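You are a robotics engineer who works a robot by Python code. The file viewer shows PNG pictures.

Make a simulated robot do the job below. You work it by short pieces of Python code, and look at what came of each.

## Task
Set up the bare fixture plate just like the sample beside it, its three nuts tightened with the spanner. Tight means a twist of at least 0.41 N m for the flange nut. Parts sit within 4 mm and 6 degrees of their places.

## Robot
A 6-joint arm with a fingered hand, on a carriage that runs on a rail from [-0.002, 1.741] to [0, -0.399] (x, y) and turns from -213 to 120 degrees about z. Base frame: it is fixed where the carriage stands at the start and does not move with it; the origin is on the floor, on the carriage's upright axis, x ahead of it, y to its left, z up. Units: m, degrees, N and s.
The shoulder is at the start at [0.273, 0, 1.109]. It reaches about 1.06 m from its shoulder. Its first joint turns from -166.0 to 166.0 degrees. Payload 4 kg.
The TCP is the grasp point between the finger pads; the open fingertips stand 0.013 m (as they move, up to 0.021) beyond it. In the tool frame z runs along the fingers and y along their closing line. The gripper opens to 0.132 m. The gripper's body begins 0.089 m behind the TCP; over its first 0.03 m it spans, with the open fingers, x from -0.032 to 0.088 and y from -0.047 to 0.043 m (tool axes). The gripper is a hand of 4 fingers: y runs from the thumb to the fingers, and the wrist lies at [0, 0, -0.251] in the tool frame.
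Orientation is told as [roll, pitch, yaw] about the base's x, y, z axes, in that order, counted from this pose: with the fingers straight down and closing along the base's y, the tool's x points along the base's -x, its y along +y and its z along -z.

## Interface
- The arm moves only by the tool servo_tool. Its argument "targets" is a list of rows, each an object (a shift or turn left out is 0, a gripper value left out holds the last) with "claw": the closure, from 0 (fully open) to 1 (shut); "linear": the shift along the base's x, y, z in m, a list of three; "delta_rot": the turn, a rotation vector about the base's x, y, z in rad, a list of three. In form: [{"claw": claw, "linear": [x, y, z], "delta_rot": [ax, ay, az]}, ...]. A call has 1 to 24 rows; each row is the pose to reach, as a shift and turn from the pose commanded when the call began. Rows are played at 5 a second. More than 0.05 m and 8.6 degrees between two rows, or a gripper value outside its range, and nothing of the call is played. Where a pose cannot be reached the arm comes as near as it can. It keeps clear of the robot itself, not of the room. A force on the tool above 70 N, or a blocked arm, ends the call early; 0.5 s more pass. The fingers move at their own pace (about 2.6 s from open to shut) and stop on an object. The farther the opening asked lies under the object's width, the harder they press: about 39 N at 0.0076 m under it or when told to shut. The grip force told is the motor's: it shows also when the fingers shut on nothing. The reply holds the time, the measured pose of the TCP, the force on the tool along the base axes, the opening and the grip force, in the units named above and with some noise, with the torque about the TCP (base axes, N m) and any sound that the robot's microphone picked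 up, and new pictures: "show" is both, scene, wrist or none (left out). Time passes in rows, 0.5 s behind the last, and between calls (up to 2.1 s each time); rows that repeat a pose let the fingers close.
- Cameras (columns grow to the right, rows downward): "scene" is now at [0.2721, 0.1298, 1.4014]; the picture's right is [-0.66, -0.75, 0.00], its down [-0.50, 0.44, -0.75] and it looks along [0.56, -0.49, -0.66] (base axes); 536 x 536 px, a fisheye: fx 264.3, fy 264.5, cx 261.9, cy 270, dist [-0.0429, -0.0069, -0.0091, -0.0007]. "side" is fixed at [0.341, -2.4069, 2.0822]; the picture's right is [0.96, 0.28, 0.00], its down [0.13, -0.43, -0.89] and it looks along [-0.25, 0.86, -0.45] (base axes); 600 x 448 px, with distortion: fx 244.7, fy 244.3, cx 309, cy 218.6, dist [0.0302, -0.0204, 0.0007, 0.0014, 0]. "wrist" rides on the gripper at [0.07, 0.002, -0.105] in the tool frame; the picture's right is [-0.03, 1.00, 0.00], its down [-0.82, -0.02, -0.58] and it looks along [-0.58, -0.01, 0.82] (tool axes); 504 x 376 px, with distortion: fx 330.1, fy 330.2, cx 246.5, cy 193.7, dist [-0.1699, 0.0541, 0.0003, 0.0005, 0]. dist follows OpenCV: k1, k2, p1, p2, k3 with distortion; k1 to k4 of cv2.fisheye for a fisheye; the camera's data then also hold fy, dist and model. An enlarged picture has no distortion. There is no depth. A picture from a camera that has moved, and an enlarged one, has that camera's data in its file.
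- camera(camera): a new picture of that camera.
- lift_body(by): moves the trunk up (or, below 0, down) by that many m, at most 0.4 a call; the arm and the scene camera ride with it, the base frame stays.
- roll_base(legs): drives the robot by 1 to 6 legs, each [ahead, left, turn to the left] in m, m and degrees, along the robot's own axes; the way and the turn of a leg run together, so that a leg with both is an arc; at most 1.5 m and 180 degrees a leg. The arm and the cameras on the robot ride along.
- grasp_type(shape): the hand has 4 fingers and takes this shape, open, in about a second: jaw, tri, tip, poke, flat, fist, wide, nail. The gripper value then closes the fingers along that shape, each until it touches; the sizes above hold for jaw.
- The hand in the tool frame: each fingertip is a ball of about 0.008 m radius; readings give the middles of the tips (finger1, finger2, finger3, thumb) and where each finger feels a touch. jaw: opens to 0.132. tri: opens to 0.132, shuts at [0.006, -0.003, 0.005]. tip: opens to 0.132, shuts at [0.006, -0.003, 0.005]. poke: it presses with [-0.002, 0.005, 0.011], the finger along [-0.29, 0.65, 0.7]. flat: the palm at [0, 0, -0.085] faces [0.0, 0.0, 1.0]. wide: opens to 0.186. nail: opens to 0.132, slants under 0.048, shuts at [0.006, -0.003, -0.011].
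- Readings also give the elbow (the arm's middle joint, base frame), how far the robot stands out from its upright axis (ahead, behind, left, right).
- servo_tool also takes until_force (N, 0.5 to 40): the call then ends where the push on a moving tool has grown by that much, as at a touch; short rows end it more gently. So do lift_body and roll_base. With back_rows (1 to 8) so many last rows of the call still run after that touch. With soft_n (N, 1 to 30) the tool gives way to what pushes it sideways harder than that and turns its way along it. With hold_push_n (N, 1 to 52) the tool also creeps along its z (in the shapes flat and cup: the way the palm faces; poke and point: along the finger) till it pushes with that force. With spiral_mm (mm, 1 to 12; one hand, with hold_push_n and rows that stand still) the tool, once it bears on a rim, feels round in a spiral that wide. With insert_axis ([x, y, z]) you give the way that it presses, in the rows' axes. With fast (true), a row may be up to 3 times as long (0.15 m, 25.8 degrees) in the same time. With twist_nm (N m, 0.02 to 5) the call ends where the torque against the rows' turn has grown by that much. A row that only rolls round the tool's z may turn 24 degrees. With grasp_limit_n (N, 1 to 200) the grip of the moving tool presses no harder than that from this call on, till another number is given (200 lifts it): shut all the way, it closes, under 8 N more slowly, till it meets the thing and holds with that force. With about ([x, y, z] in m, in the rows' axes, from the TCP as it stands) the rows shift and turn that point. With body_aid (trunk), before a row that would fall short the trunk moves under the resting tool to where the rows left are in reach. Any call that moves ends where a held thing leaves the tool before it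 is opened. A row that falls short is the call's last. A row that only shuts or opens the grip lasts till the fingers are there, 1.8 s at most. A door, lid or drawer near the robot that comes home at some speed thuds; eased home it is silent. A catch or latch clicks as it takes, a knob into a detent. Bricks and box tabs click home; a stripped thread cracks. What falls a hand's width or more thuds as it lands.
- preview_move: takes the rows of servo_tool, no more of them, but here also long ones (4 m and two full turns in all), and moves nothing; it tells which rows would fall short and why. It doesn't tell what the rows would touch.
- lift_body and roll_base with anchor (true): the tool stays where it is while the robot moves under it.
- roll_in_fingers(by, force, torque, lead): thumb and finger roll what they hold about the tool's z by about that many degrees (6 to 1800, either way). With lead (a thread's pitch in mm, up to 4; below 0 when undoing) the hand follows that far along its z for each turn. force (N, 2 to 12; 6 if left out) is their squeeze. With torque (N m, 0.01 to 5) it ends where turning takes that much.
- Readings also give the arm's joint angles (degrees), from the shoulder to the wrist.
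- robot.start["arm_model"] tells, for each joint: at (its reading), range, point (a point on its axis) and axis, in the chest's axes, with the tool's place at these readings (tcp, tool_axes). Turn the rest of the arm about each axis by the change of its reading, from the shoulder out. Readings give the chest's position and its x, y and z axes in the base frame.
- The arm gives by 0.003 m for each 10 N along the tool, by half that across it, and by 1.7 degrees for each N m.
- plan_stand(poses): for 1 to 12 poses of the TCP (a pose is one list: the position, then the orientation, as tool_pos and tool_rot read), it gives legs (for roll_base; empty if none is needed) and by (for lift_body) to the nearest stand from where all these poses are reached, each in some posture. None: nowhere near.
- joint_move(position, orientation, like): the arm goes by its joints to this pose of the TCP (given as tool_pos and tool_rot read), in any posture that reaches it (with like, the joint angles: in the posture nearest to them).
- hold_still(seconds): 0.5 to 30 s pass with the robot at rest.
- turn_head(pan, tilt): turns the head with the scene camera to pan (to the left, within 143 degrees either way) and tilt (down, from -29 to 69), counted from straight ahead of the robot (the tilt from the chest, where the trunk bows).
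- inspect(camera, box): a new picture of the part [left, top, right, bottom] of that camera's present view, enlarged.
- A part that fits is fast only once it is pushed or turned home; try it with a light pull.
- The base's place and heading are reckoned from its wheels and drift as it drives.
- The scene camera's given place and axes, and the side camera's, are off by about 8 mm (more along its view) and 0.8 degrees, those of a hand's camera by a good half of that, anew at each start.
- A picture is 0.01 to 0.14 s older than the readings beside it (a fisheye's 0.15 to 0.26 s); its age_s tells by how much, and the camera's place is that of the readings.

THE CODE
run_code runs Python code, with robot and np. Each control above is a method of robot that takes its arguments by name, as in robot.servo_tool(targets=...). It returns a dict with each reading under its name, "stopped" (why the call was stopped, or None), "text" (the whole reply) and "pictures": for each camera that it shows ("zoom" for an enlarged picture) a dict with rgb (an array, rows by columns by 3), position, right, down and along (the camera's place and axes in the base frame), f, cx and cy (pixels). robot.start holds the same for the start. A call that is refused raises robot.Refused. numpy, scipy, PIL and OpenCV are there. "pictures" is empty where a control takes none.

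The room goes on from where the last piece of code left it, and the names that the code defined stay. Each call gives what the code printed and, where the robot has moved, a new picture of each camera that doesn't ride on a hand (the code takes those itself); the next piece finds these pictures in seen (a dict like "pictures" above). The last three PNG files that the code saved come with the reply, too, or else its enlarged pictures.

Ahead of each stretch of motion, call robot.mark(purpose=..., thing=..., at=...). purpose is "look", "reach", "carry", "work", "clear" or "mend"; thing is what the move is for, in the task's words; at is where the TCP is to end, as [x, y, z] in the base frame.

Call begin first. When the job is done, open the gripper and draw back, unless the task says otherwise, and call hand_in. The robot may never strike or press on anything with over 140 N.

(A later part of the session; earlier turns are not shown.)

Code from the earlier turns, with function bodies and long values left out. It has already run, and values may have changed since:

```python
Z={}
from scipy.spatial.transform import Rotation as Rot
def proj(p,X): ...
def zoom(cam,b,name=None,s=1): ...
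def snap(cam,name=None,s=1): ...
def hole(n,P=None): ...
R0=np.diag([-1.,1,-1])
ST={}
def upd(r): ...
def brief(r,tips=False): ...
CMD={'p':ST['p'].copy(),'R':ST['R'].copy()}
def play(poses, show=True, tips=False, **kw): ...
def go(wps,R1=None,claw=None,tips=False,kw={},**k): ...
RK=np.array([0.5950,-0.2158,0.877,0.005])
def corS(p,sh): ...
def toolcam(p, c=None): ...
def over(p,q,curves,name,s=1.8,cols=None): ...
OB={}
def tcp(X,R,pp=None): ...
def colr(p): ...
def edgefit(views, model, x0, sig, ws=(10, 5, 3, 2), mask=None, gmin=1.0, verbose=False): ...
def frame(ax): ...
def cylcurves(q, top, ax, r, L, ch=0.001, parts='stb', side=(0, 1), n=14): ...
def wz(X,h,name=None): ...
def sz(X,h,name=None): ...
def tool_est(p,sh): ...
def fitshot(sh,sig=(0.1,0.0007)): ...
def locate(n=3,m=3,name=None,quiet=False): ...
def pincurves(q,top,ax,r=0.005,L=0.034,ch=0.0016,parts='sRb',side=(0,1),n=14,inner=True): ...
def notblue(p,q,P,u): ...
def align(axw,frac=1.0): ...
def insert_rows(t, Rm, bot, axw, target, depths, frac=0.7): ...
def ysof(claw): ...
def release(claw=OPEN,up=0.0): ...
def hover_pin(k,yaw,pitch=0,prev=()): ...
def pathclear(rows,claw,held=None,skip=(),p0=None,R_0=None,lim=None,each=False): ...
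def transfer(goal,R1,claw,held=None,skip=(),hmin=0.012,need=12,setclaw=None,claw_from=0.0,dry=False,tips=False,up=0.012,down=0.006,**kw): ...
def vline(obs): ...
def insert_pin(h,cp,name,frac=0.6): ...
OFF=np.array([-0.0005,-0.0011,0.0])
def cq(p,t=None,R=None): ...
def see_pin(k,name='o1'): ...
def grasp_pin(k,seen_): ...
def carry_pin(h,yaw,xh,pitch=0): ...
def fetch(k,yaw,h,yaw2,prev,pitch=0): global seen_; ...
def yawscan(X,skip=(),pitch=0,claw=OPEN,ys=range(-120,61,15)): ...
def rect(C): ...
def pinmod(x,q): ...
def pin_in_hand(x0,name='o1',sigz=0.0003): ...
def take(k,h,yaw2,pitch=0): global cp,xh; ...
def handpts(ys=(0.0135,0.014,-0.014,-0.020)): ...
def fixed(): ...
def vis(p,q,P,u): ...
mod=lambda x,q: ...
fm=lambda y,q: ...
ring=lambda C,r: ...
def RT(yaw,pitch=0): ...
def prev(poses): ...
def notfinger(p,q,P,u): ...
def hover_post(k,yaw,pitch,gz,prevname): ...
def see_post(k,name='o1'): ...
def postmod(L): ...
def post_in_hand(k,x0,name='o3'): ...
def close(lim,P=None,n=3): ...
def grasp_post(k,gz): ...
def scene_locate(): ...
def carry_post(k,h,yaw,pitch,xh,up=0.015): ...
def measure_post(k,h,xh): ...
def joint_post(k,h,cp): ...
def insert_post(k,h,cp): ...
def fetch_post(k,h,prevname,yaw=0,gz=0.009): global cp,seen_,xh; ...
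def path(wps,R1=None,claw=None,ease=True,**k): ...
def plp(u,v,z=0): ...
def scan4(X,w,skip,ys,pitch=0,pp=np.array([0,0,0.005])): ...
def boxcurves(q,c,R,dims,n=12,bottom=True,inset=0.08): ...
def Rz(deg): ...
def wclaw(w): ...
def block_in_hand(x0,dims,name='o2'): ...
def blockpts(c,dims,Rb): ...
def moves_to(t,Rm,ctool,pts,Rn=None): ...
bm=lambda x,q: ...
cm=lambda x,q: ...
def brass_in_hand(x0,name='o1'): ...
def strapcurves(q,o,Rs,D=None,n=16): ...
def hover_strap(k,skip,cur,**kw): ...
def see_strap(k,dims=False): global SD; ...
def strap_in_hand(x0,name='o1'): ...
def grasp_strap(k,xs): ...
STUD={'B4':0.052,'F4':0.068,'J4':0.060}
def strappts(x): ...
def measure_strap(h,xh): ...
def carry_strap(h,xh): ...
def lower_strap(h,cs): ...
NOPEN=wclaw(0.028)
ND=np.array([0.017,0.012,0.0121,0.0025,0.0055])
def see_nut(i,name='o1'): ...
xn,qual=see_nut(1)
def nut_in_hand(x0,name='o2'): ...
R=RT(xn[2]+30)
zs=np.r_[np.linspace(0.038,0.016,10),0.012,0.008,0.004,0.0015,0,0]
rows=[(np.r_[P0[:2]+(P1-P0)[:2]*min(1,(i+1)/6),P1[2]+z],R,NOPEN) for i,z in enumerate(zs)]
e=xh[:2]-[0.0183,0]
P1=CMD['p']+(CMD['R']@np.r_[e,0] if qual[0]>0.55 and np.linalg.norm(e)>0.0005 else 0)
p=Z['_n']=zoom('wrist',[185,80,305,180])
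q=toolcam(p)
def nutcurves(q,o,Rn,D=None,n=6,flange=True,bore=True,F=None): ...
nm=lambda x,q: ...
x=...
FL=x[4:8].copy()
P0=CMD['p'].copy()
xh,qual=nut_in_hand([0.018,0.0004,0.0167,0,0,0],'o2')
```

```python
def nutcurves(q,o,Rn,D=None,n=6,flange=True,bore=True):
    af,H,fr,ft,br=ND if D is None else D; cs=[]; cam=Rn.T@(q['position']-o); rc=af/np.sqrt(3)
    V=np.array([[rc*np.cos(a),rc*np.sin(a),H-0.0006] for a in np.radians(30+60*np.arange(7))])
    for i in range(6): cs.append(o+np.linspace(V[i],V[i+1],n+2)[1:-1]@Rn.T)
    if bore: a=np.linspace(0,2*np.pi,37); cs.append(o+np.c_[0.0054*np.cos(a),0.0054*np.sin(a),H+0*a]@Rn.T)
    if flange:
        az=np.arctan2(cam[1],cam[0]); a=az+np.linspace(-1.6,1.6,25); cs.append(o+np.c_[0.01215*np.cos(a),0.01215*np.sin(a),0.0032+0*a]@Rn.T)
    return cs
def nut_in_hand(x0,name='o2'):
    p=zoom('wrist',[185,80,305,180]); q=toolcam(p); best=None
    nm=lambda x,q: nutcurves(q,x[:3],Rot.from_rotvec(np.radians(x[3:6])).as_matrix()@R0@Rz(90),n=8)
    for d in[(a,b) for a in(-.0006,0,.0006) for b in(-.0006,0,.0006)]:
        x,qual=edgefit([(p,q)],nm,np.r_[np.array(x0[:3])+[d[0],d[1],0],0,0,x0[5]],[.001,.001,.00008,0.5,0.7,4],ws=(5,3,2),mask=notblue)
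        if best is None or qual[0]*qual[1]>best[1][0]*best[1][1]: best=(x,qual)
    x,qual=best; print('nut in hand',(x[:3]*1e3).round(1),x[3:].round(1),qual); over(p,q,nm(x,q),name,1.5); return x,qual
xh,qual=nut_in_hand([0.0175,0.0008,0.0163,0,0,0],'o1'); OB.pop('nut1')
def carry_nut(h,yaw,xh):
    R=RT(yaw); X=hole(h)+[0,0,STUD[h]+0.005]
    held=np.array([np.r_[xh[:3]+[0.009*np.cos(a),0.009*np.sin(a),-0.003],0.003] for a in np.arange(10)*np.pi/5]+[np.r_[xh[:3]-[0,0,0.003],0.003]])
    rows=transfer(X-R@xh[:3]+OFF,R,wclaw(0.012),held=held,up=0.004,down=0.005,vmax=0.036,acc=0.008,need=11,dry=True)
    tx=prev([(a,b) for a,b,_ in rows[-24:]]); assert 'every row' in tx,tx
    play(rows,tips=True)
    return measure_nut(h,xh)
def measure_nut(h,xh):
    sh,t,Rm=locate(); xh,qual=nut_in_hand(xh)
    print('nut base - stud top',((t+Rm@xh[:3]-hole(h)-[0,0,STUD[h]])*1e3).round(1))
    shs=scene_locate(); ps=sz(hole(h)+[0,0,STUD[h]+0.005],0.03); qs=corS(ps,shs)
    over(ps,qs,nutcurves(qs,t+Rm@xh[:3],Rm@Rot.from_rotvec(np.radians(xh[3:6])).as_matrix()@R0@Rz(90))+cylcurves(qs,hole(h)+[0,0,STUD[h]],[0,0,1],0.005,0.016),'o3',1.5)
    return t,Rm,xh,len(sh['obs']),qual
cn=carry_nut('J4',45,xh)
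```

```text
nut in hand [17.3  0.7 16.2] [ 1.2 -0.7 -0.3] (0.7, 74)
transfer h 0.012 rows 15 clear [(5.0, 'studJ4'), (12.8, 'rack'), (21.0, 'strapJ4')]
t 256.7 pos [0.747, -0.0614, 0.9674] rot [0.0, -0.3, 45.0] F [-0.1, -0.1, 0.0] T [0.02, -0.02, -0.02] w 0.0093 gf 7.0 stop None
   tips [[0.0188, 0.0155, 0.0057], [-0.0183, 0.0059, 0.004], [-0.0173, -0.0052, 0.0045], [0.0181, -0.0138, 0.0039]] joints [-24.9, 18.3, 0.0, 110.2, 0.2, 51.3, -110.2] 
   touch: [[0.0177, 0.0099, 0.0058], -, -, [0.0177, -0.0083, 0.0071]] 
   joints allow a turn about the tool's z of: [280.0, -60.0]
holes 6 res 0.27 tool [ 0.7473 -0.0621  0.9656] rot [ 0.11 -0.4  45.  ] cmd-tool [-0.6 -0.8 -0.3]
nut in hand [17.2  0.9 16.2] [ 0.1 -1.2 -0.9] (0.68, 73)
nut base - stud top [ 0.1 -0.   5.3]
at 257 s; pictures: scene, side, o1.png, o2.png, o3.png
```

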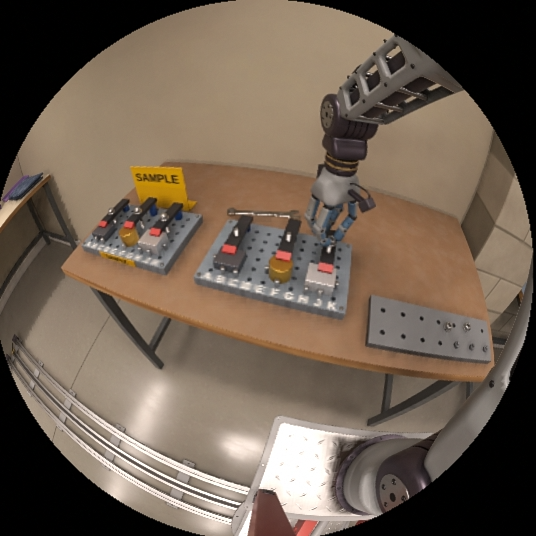

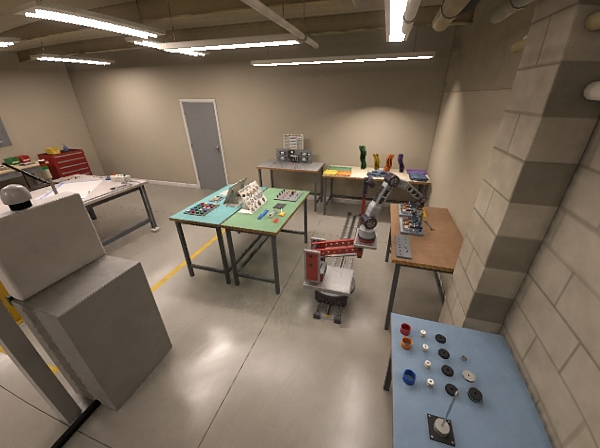

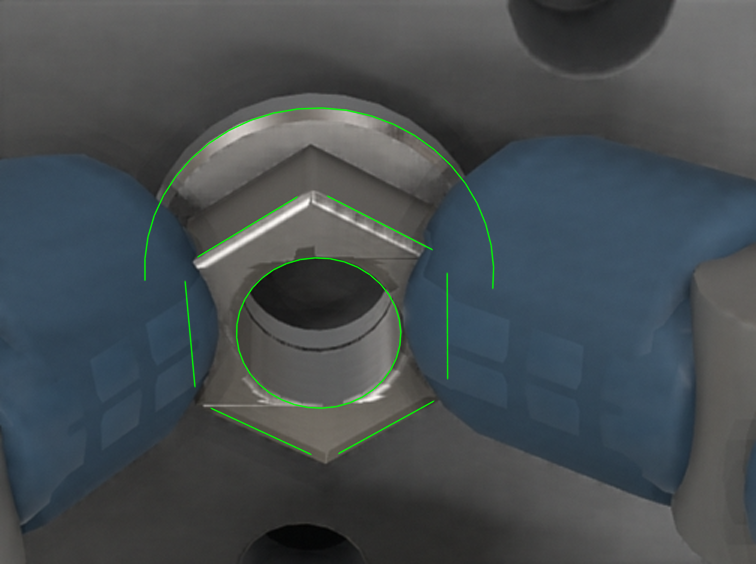

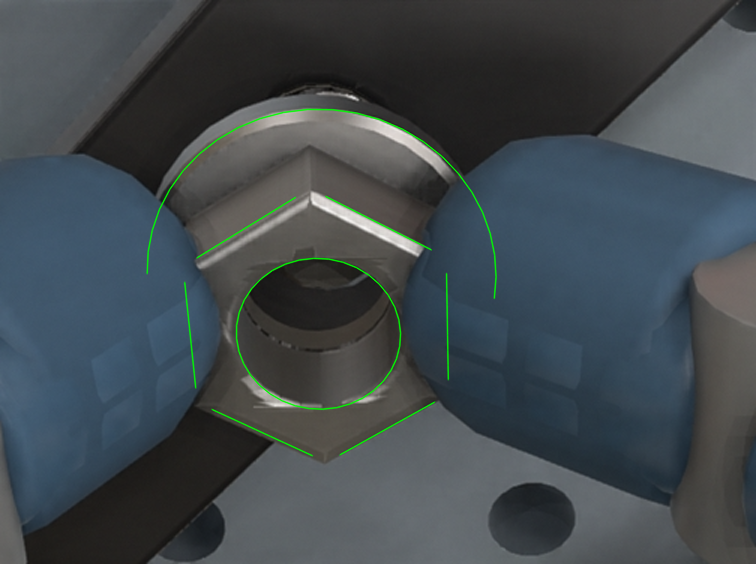

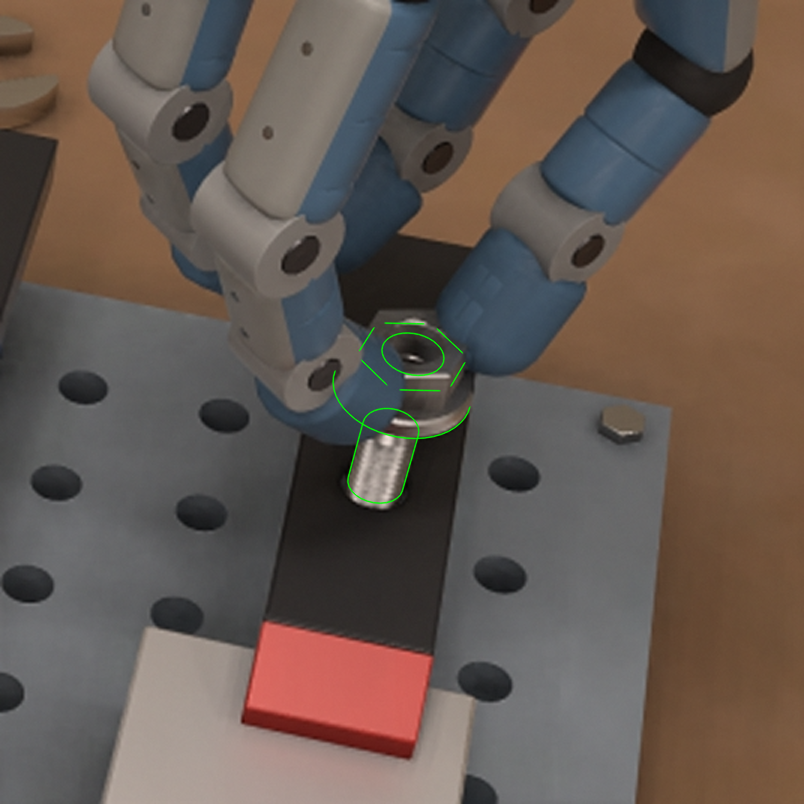

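```python
def seat_nut(h,cn,depths=(0.0035,0.002,0.001,0,-0.001,-0.002,-0.003,-0.004,-0.005,-0.006,-0.007,-0.008)):
    t,Rm,xh,n,qual=cn; top=hole(h)+[0,0,STUD[h]]; assert n>=3 and np.linalg.norm((t+Rm@xh[:3]-top)[:2])<0.003
    r=play(moves_to(t,Rm,xh[:3],[top+[0,0,d] for d in depths]),until_force=2.5,tips=True)
    return measure_nut(h,xh)
cn=seat_nut('J4',cn)
```

```text
t 259.4 pos [0.7473, -0.0626, 0.9533] rot [0.0, -0.3, 45.0] F [-0.2, 0.2, 0.0] T [-0.02, 0.0, 0.01] w 0.0093 gf 6.9 stop None
   tips [[0.0188, 0.0155, 0.0057], [-0.0183, 0.0059, 0.004], [-0.0173, -0.0052, 0.0045], [0.0181, -0.0138, 0.0039]] joints [-24.9, 19.2, 0.0, 111.0, 0.2, 49.4, -110.2] 
   touch: [[0.0173, 0.0107, 0.0054], -, -, [0.0177, -0.0081, 0.0053]] 
   joints allow a turn about the tool's z of: [280.0, -60.0]
holes 4 res 0.25 tool [ 0.7473 -0.0621  0.9526] rot [ 0.11 -0.42 44.97] cmd-tool [-0.6 -0.7 -0.6]
nut in hand [17.1  1.1 16.1] [ 0.3 -1.8 -1.7] (0.66, 73)
nut base - stud top [ 0.   0.2 -7.7]
at 259 s; pictures: scene, side, o2.png, o3.png
```

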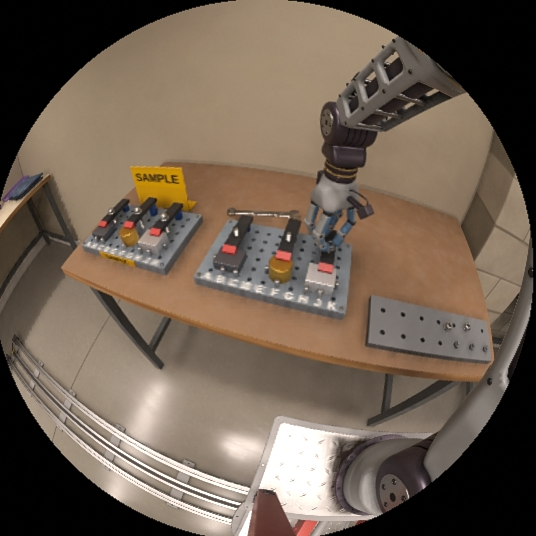

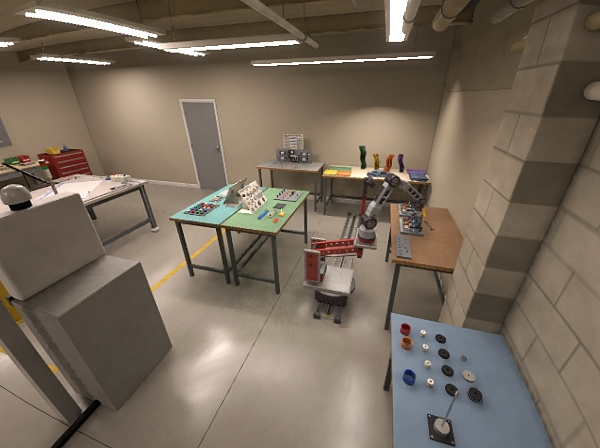

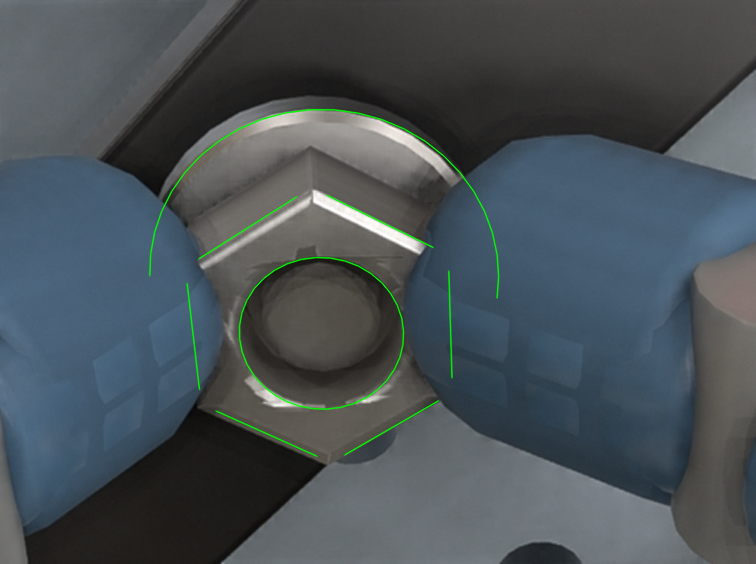

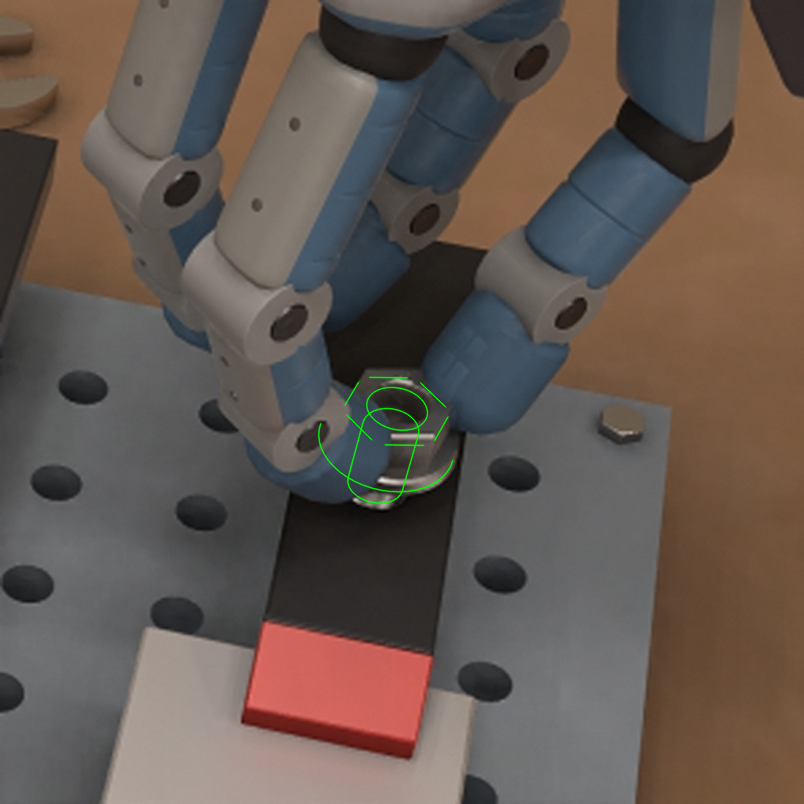

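```python
cn=seat_nut('J4',cn,depths=(-0.009,-0.010,-0.011,-0.012,-0.013,-0.014,-0.015,-0.016,-0.017))
```

```text
t 260.9 pos [0.7476, -0.0614, 0.9498] rot [0.1, -0.3, 45.0] F [0.1, 0.3, 0.6] T [0.03, 0.04, -0.02] w 0.0094 gf 7.0 stop stopped in row 5: the force on the tool changed by as much as was asked; the commanded pose now lies on the row's line, as far along as the tool got
   tips [[0.0188, 0.0155, 0.0057], [-0.0183, 0.0059, 0.004], [-0.0173, -0.0052, 0.0045], [0.0181, -0.0138, 0.0039]] joints [-24.9, 19.6, 0.0, 111.2, 0.4, 48.9, -110.4] 
   touch: [[0.0178, 0.011, 0.0106], -, -, [0.0182, -0.0081, 0.0033]] 
   joints allow a turn about the tool's z of: [280.0, -60.0] 
   stopped in row 5: the force on the tool changed by as much as was asked; the commanded pose now lies on the row's line, as far along as the tool got
holes 4 res 0.19 tool [ 0.7473 -0.0617  0.9485] rot [ 0.25 -0.44 44.98] cmd-tool [0.3 0.3 1.3]
nut in hand [17.1  0.6 16.1] [ 0.2 -1.1 -2.6] (0.67, 76)
nut base - stud top [  0.3   0.4 -11.8]
at 261 s; pictures: scene, side, o2.png, o3.png
```

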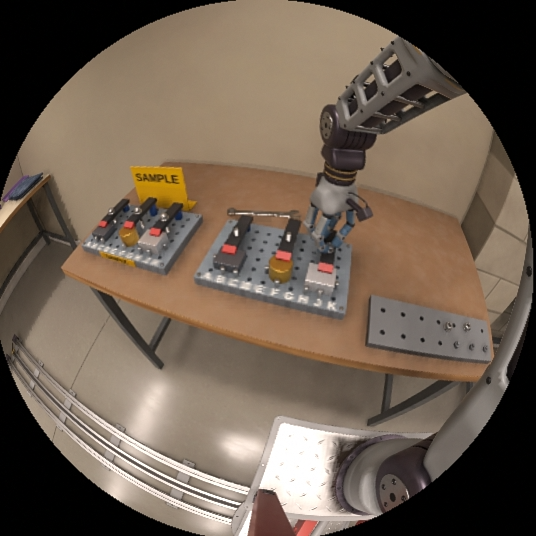

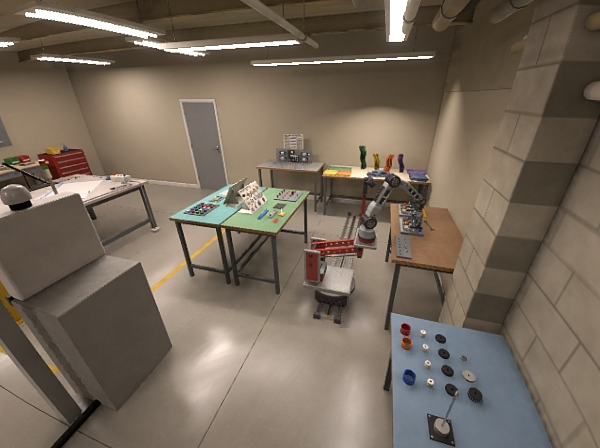

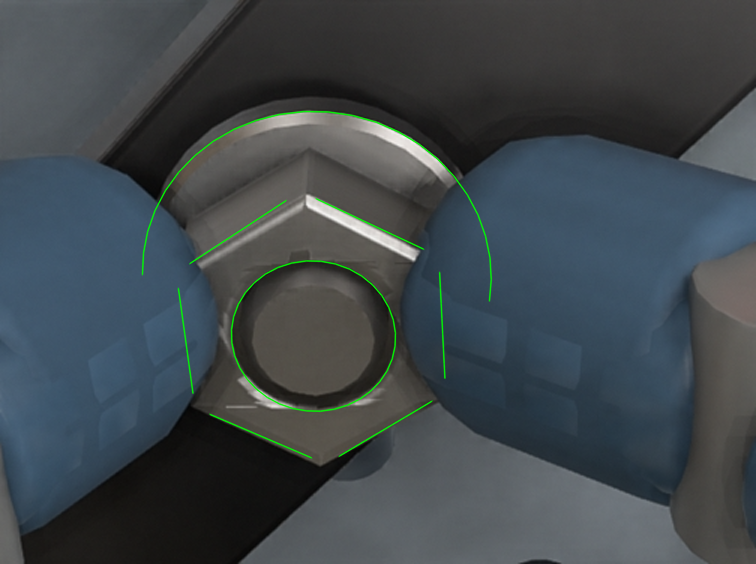

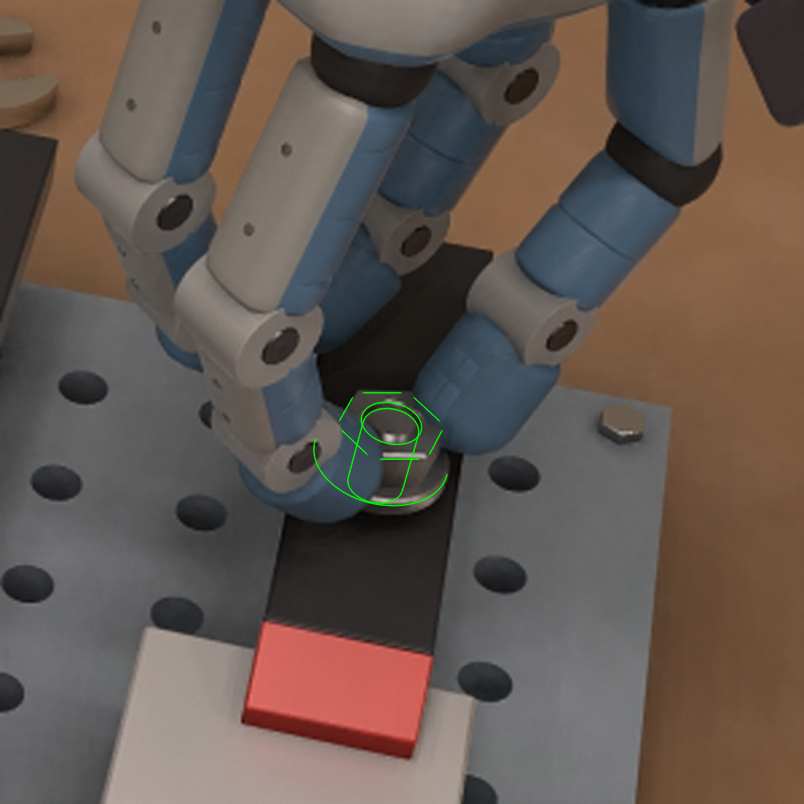

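```python
robot.mark(purpose='work',thing='flange nut',at=list(ST['p']-[0,0,0.004]))
r=upd(robot.roll_in_fingers(by=360,force=6,lead=1.5)); print(r['text'])
CMD['p']=ST['p'].copy(); CMD['R']=ST['R'].copy()
sh,t,Rm=locate()
zoom('wrist',[170,60,320,200],'o2',1.5); sz(hole('J4')+[0,0,0.055],0.04,'o3',)
```

```text
t: 276.7
tool_pos: [0.7471, -0.0621, 0.9495]
tool_rot: [-0.4, 0.0, 74.2]
ft_force: [0.3, -1.9, 1.2]
mean force: [0.52, -0.91, 0.28]
wrist_torque: [-0.01, 0.0, 0.02]
gripper_width: 0.0016
finger_force: 5.7
shape: tip
fingertips: [[0.0181, 0.0227, 0.0048], [-0.0184, 0.0069, 0.0042], [-0.0181, -0.0052, 0.005], [0.0178, -0.0068, 0.0048]]
touch: [[0.0173, 0.0173, 0.0059], -, -, [0.0166, 0.0003, 0.005]]
joint angles: [-25.1, 19.5, 0.0, 111.3, -0.4, 48.9, -138.8]
elbow: [0.4654, -0.1925, 1.4188]
trunk travel left (down, up): [-0.345, 0.283]
robot x, y, heading: [0.0029, -0.2648, 0.1]
stands out: [0.807, 0.3, 2.241, 0.359]
chest position: [0.301, -0.2704, 1.0303]
chest axes: [[1.0, -0.0001, 0.0], [0.0001, 1.0, 0.0], [0.0, 0.0, 1.0]]
head pan, tilt: [18.1, 48.0]
fingers rolled: 31.0
strokes: 1
stopped: the grip shut on nothing
holes 7 res 0.27 tool [ 0.7468 -0.0623  0.9487] rot [-0.33 -0.08 74.15] cmd-tool [0.3 0.2 0.8]
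at 277 s; pictures: scene, side, o2.png, o3.png
```

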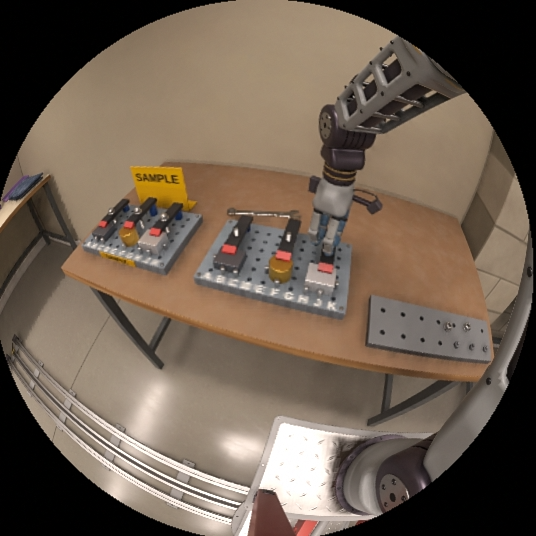

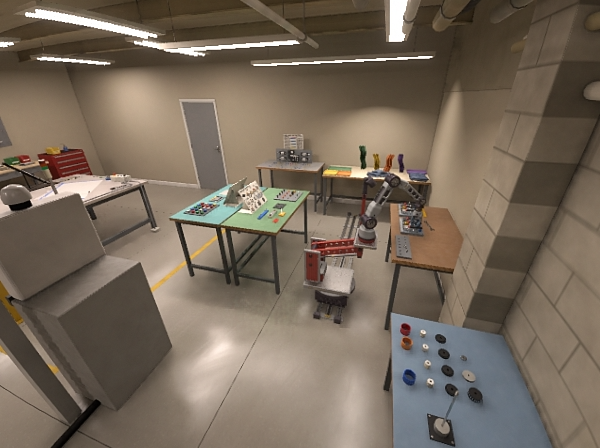

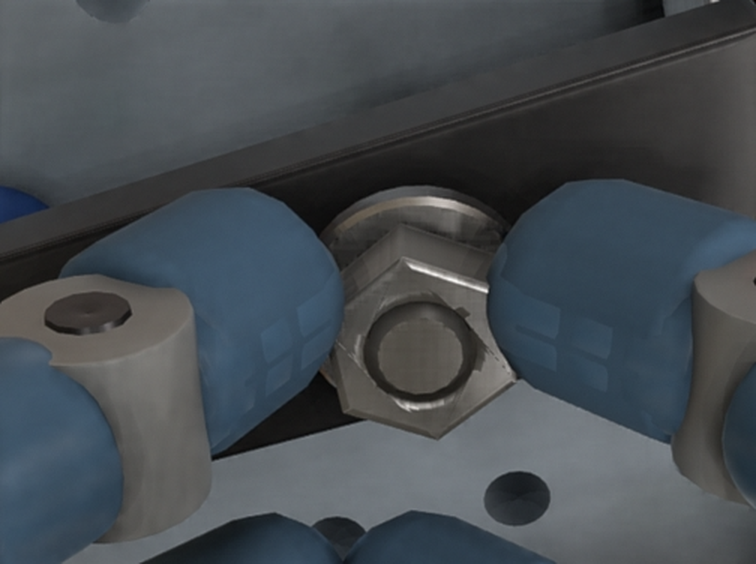

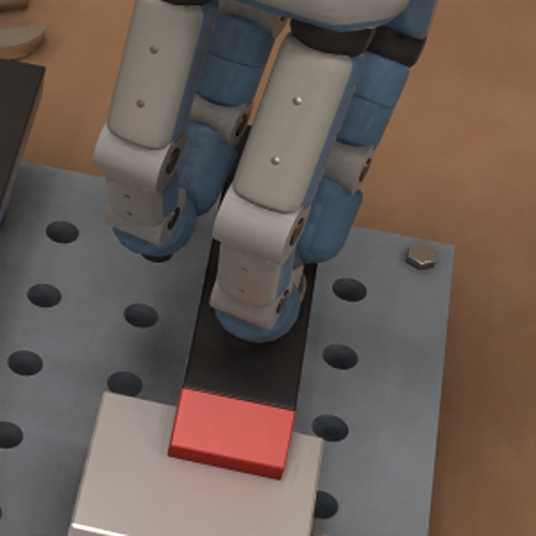

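```python
def yawof(R): return np.degrees(np.arctan2(-R[1,0],-R[0,0]))
def nut_on_stud(h,t,Rm,z0=None,a0=None,name='o2'):
    top=hole(h)+[0,0,STUD[h]]; f=snap('wrist'); u=proj(cq(f,t,Rm),top-[0,0,0.004])[0]; d=np.linalg.norm(top-cq(f,t,Rm)['position']); w=0.021/d*330
    p=zoom('wrist',[u[0]-w,u[1]-w*0.8,u[0]+w,u[1]+w*0.75]); q=cq(p,t,Rm); best=None
    def nm(x,q): return nutcurves(q,np.r_[x[:2],top[2]+x[2]],Rz(x[3]),n=8,bore=False)+[ring(np.r_[x[:2],top[2]],0.00405)[::2]]
    for z in([-0.012,-0.014,-0.016] if z0 is None else [z0-0.001,z0,z0+0.001]):
        for a in(range(0,60,10) if a0 is None else [a0-6,a0,a0+6]):
            x,qual=edgefit([(p,q)],nm,np.r_[top[:2],z,a],[.0007,.0007,.002,8],ws=(12,6,3,2),mask=notblue)
            if best is None or qual[0]*qual[1]>best[1][0]*best[1][1]: best=(x,qual)
    x,qual=best; print('nut on stud: axis off',((x[:2]-top[:2])*1e3).round(1),'base below stud top',round(x[2]*1e3,2),'flat normal',round(x[3]%60,1),qual)
    over(p,q,nm(x,q),name,1.4); return x,qual
x,qual=nut_on_stud('J4',t,Rm,name='o1')
off=CMD['p']-t
ymax=74.2+(164-138.8); y0=x[3]+30+60*np.floor((ymax-x[3]-30)/60); print(ymax,y0)
robot.mark(purpose='mend',thing='flange nut',at=list(tcp(np.r_[hole('J4')[:2],0.9437],RT(y0))))
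PN=np.array([0.0178,0.0003,0.005])
def onaxis(h,yaw,z): R=RT(yaw); return np.r_[(hole(h)-R@PN)[:2],z]+off,R
brief(release(wclaw(0.036)),True)
P,R=onaxis('J4',y0,t[2]); go([P],R,claw=wclaw(0.028),vmax=0.004,tips=True)
sh,t,Rm=locate(); x,qual=nut_on_stud('J4',t,Rm,x[2],x[3])
```

```text
nut on stud: axis off [0.1 0.5] base below stud top -12.35 flat normal 45.5 (0.75, 59)
99.39999999999999 75.53150402750204
t 278.6 pos [0.747, -0.0619, 0.9494] rot [-0.4, 0.0, 74.1] F [-0.9, -0.4, 0.9] T [-0.02, 0.03, 0.01] w 0.0393 gf 0.0 stop None
   tips [[0.0186, 0.0361, 0.0049], [-0.0177, 0.0261, 0.0057], [-0.0179, -0.0258, 0.0048], [0.0181, -0.0263, 0.0054]] joints [-25.2, 19.5, 0.0, 111.4, -0.4, 48.8, -138.7] 
   mean force: [0.1, -0.25, 0.19] 
   joints allow a turn about the tool's z of: [310.0, -30.0]
t 279.8 pos [0.7401, -0.0566, 0.9485] rot [0.1, 0.3, 75.4] F [-0.8, 0.0, 0.4] T [0.02, 0.01, -0.01] w 0.0287 gf 0.0 stop None
   tips [[0.0186, 0.0235, 0.0049], [-0.0176, 0.0222, 0.0049], [-0.0178, -0.0219, 0.0058], [0.0176, -0.0217, 0.0055]] joints [-26.1, 19.4, 0.0, 111.6, -0.3, 49.2, -139.1] 
   joints allow a turn about the tool's z of: [310.0, -30.0]
holes 10 res 0.38 tool [ 0.74   -0.0558  0.9487] rot [-0.01  0.19 75.39] cmd-tool [-0.5 -0.4  0.8]
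nut on stud: axis off [0.1 0.5] base below stud top -12.02 flat normal 56.0 (0.74, 84)
at 280 s; pictures: scene, side, o1.png, o2.png
```

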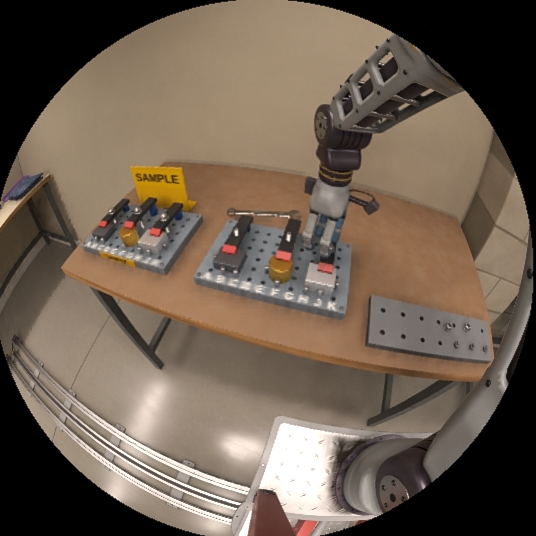

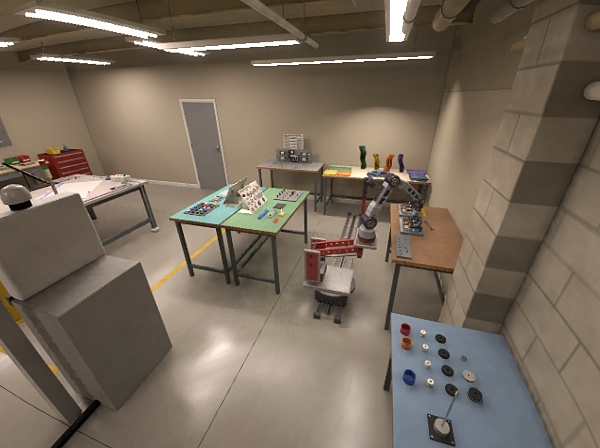

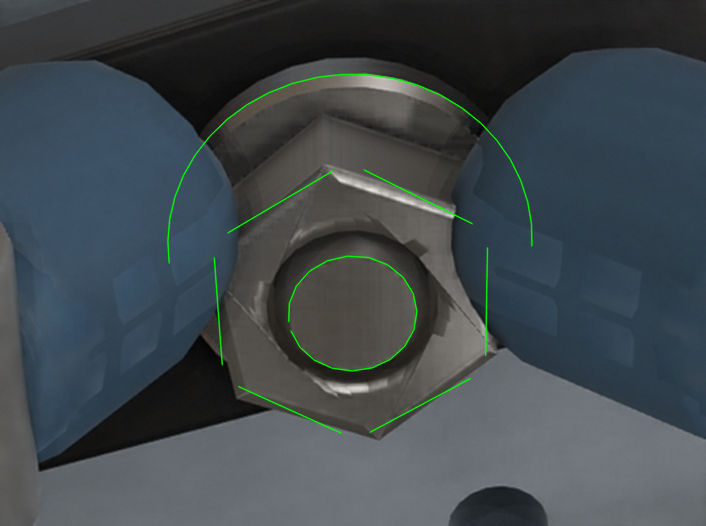

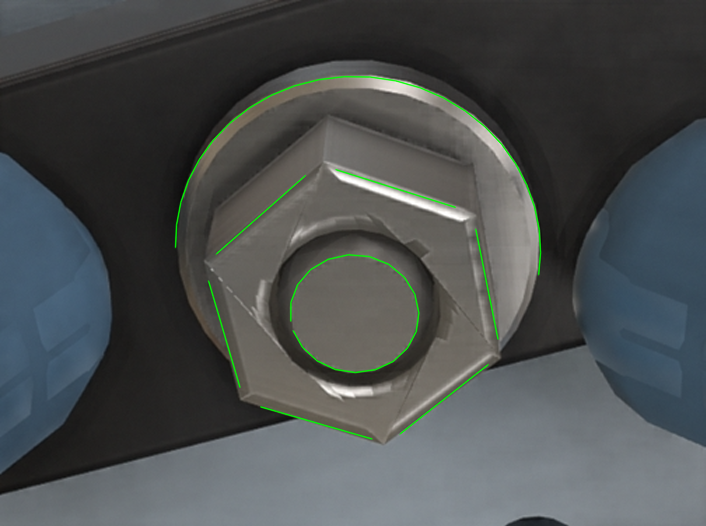

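```python
def spin(deg,dz=0.0,step=15.,claw=None,show=True,**kw):
    # turn about the vertical through the pinch; deg<0 is clockwise from above
    n=int(np.ceil(abs(deg)/step))+1; w=np.ones(n); w[0]=w[-1]=0.5; f=np.cumsum(w)/w.sum()
    ab=CMD['R']@PN; rows=[{'linear':[0,0,float(dz*k)],'delta_rot':[0,0,float(np.radians(deg*k))],**({} if claw is None else {'claw':claw})} for k in f]
    y0=yawof(ST['R']); j0=ST['r']['joint angles'][6]
    r=upd(robot.servo_tool(targets=rows,about=[float(v) for v in ab],**kw))
    k=1.0
    if r['stopped']: k=-(r['joint angles'][6]-j0)/deg
    A=Rz(deg*k); CMD['p']=CMD['p']+ab-A@ab+[0,0,dz*k]; CMD['R']=A@CMD['R']
    if show: brief(r,True)
    return r,deg*k
off=CMD['p']-t
P,R=onaxis('J4',86,t[2]-0.0002)
robot.mark(purpose='work',thing='flange nut',at=list(tcp(np.r_[hole('J4')[:2],0.9405],RT(-214))))
play([(0.5*(P+CMD['p']),RT(81),None),(P,R,1.0),(P,R,1.0),(P,R,1.0),(P,R,1.0)],grasp_limit_n=7,tips=True)
if ST['r']['finger_force']<4: brief(upd(robot.hold_still(seconds=0.5)))
r,done=spin(-300,-0.00125,twist_nm=0.12); print(done)
sh,t,Rm=locate(); x,qual=nut_on_stud('J4',t,Rm,-0.0132,56)
sz(hole('J4')+[0,0,0.05],0.06,'o3')
```

```text
t 281.3 pos [0.736, -0.0566, 0.9484] rot [-0.1, 0.3, 86.1] F [-0.3, 0.5, -0.1] T [-0.01, 0.02, 0.01] w 0.0116 gf 0.1 stop None
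   tips [[0.0175, 0.0157, 0.0055], [-0.0177, 0.0077, 0.0054], [-0.0176, -0.0097, 0.0047], [0.018, -0.016, 0.0068]] joints [-26.3, 18.8, 0.0, 112.4, -0.4, 48.9, -149.6] 
   mean force: [0.2, 0.33, 0.1] 
   joints allow a turn about the tool's z of: [320.0, -20.0]
t 281.8 pos [0.7362, -0.0566, 0.9485] rot [-0.1, 0.3, 86.1] F [0.2, -0.3, -0.3] T [-0.01, 0.02, 0.07] w 0.0088 gf 7.0 stop None 
   mean force: [0.21, -0.08, 0.17] 
   touch: [[0.019, 0.0084, 0.0053], -, -, [0.0181, -0.0088, 0.005]]
Traceback (most recent call last):
  File "code89", line 18, in <module>
    r,done=spin(-300,-0.00125,twist_nm=0.12); print(done)
           ~~~~^^^^^^^^^^^^^^^^^^^^^^^^^^^^^
  File "code89", line 7, in spin
    r=upd(robot.servo_tool(targets=rows,about=[float(v) for v in ab],**kw))
          ~~~~~~~~~~~~~~~~^^^^^^^^^^^^^^^^^^^^^^^^^^^^^^^^^^^^^^^^^^^^^^^^
Refused: row 2 steps farther than a row can; nothing moved
at 282 s; pictures: scene, side
```

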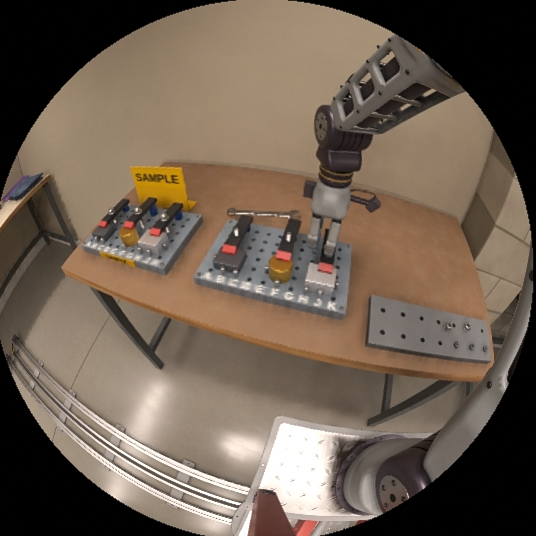

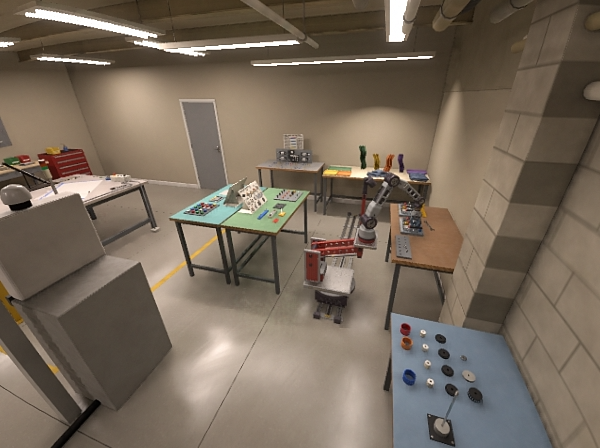

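```python
r,done=spin(-300,-0.00125,step=13.1,twist_nm=0.12,fast=True); print(done)
sh,t,Rm=locate(); x,qual=nut_on_stud('J4',t,Rm,-0.0132,56)
sz(hole('J4')+[0,0,0.05],0.06,'o3')
```

```text
t 287.0 pos [0.7209, -0.0635, 0.948] rot [-0.1, -0.1, 146.0] F [1.3, 1.1, 0.2] T [0.04, 0.03, 0.03] w 0.0078 gf 7.3 stop None
   tips [[0.0178, 0.0142, 0.0039], [-0.0185, 0.0048, 0.0047], [-0.0174, -0.0077, 0.0054], [0.0175, -0.0142, 0.0037]] joints [-26.2, 17.0, 0.0, 115.5, 0.1, 47.5, 150.2] 
   touch: [[0.0185, 0.0087, 0.0052], -, -, [0.0191, -0.0082, 0.0051]] 
   joints allow a turn about the tool's z of: [20.0, -320.0]
-300.0
holes 7 res 0.34 tool [ 0.7194 -0.0638  0.9475] rot [  0.07  -0.1  146.03] cmd-tool [0.  0.1 0.6]
nut on stud: axis off [-0.4  0.5] base below stud top -13.84 flat normal 0.4 (0.81, 63)
at 287 s; pictures: scene, side, o2.png, o3.png
```

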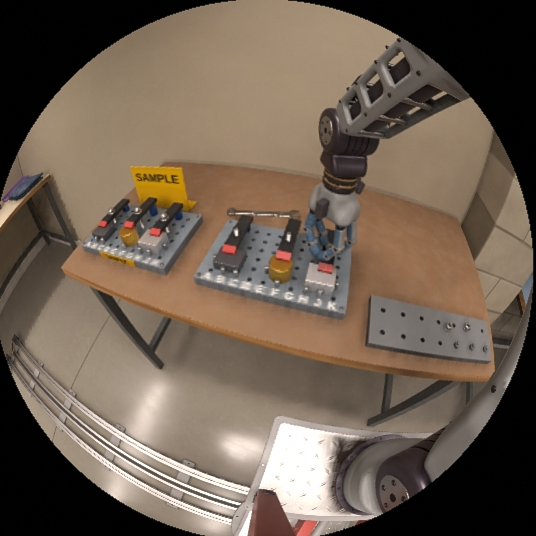

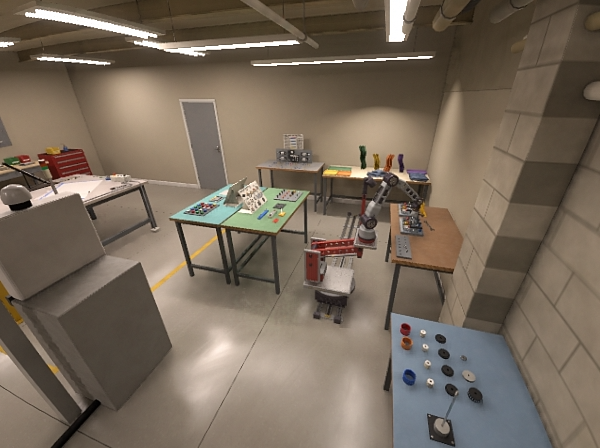

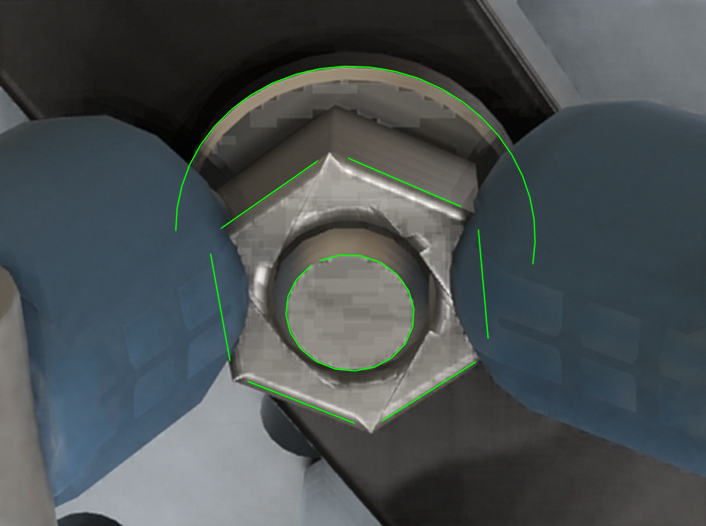

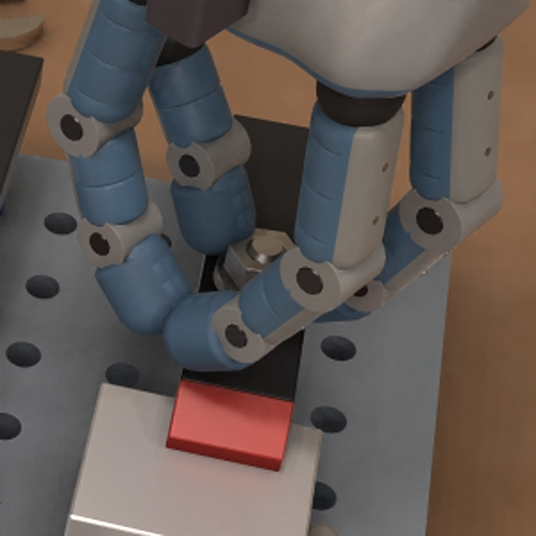

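```python
def regrip(back=300):
    release(wclaw(0.028))
    spin(back,0,step=21,fast=True,show=False)
    close(7,n=2)
regrip(300-4+4)
r,done=spin(-300,-0.00125,step=13.1,twist_nm=0.12,fast=True); print(done)
sh,t,Rm=locate(); x,qual=nut_on_stud('J4',t,Rm,-0.0150,2)
sz(hole('J4')+[0,0,0.05],0.06,'o3')
```

```text
t 293.4 pos [0.7365, -0.056, 0.9469] rot [-0.1, 0.3, 86.0] F [-1.8, 0.6, 0.2] T [0.0, 0.01, -0.01] w 0.0105 gf 5.6 stop None
   tips [[0.0184, 0.0147, 0.0054], [-0.0179, 0.0064, 0.0057], [-0.0182, -0.0061, 0.0042], [0.0177, -0.0146, 0.0053]] joints [-26.3, 19.0, 0.0, 112.5, -0.3, 48.6, -149.3] 
   mean force: [0.14, 0.04, 0.37] 
   touch: [[0.0175, 0.0096, 0.0077], -, -, [0.0187, -0.0087, 0.0053]] 
   joints allow a turn about the tool's z of: [320.0, -20.0]
t 298.7 pos [0.72, -0.0629, 0.9487] rot [0.1, 0.2, 145.9] F [0.3, 0.8, -0.2] T [-0.01, 0.0, 0.05] w 0.0093 gf 7.1 stop None
   tips [[0.0176, 0.0155, 0.005], [-0.0181, 0.0057, 0.0056], [-0.0182, -0.0061, 0.0042], [0.0177, -0.0144, 0.0048]] joints [-26.4, 17.1, 0.0, 115.6, -0.3, 47.3, 150.7] 
   touch: [[0.0187, 0.0092, 0.006], -, -, [0.0197, -0.0089, 0.0051]] 
   joints allow a turn about the tool's z of: [20.0, -320.0]
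-300.0
holes 7 res 0.33 tool [ 0.7191 -0.0638  0.9463] rot [  0.15   0.06 145.9 ] cmd-tool [0.3 0.1 0.5]
nut on stud: axis off [-0.4  0.3] base below stud top -14.95 flat normal 2.6 (0.72, 60)
at 299 s; pictures: scene, side, o2.png, o3.png
```

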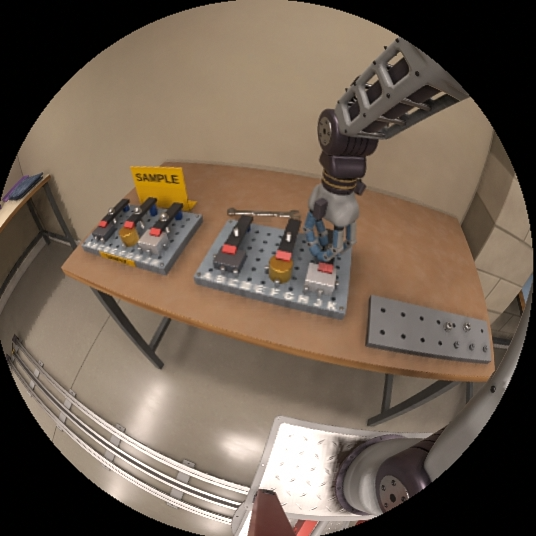

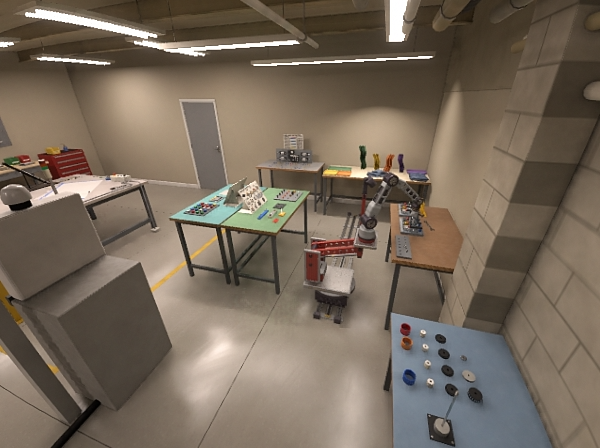

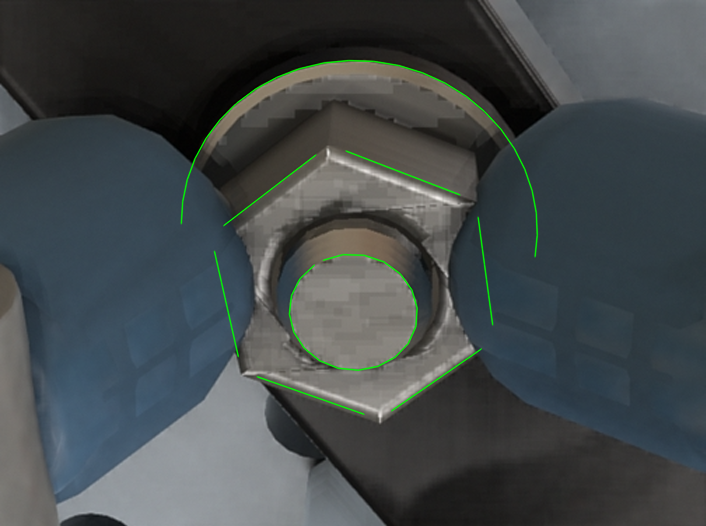

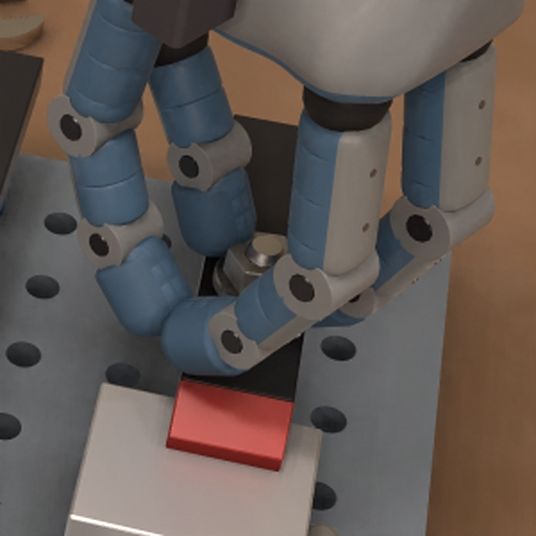

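```python
regrip(300)
r,done=spin(-300,-0.0011,step=13.1,twist_nm=0.10,fast=True); print(done)
sh,t,Rm=locate(); x,qual=nut_on_stud('J4',t,Rm,-0.016,None)
sz(hole('J4')+[0,0,0.05],0.06,'o3')
```

```text
t 305.9 pos [0.7354, -0.057, 0.9478] rot [-0.1, 0.2, 86.2] F [0.4, -0.4, 1.5] T [-0.02, -0.02, -0.01] w 0.0082 gf 6.8 stop None
   tips [[0.0174, 0.015, 0.0056], [-0.0179, 0.0064, 0.0051], [-0.018, -0.0067, 0.0052], [0.0189, -0.0162, 0.0053]] joints [-26.3, 19.0, 0.0, 112.6, -0.3, 48.5, -149.7] 
   mean force: [0.21, 0.45, -0.1] 
   touch: [[0.0186, 0.0092, 0.007], -, -, [0.019, -0.0091, 0.0045]]
t 311.1 pos [0.7204, -0.0641, 0.9441] rot [0.0, 0.0, 146.1] F [1.2, -0.1, 0.6] T [0.01, 0.01, 0.05] w 0.0102 gf 6.7 stop None
   tips [[0.0176, 0.0138, 0.0046], [-0.0178, 0.0054, 0.0052], [-0.0181, -0.0057, 0.0056], [0.0188, -0.0151, 0.0039]] joints [-26.3, 17.2, 0.0, 115.7, 0.0, 47.1, 150.2] 
   touch: [[0.0187, 0.0078, 0.0036], -, -, [0.0185, -0.009, 0.0034]] 
   joints allow a turn about the tool's z of: [20.0, -320.0]
-300.0
holes 7 res 0.35 tool [ 0.7191 -0.0642  0.9447] rot [  0.1   -0.13 146.09] cmd-tool [0.4 0.5 1. ]
nut on stud: axis off [-0.4  0.4] base below stud top -16.36 flat normal 3.2 (0.76, 62)
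at 311 s; pictures: scene, side, o2.png, o3.png
```

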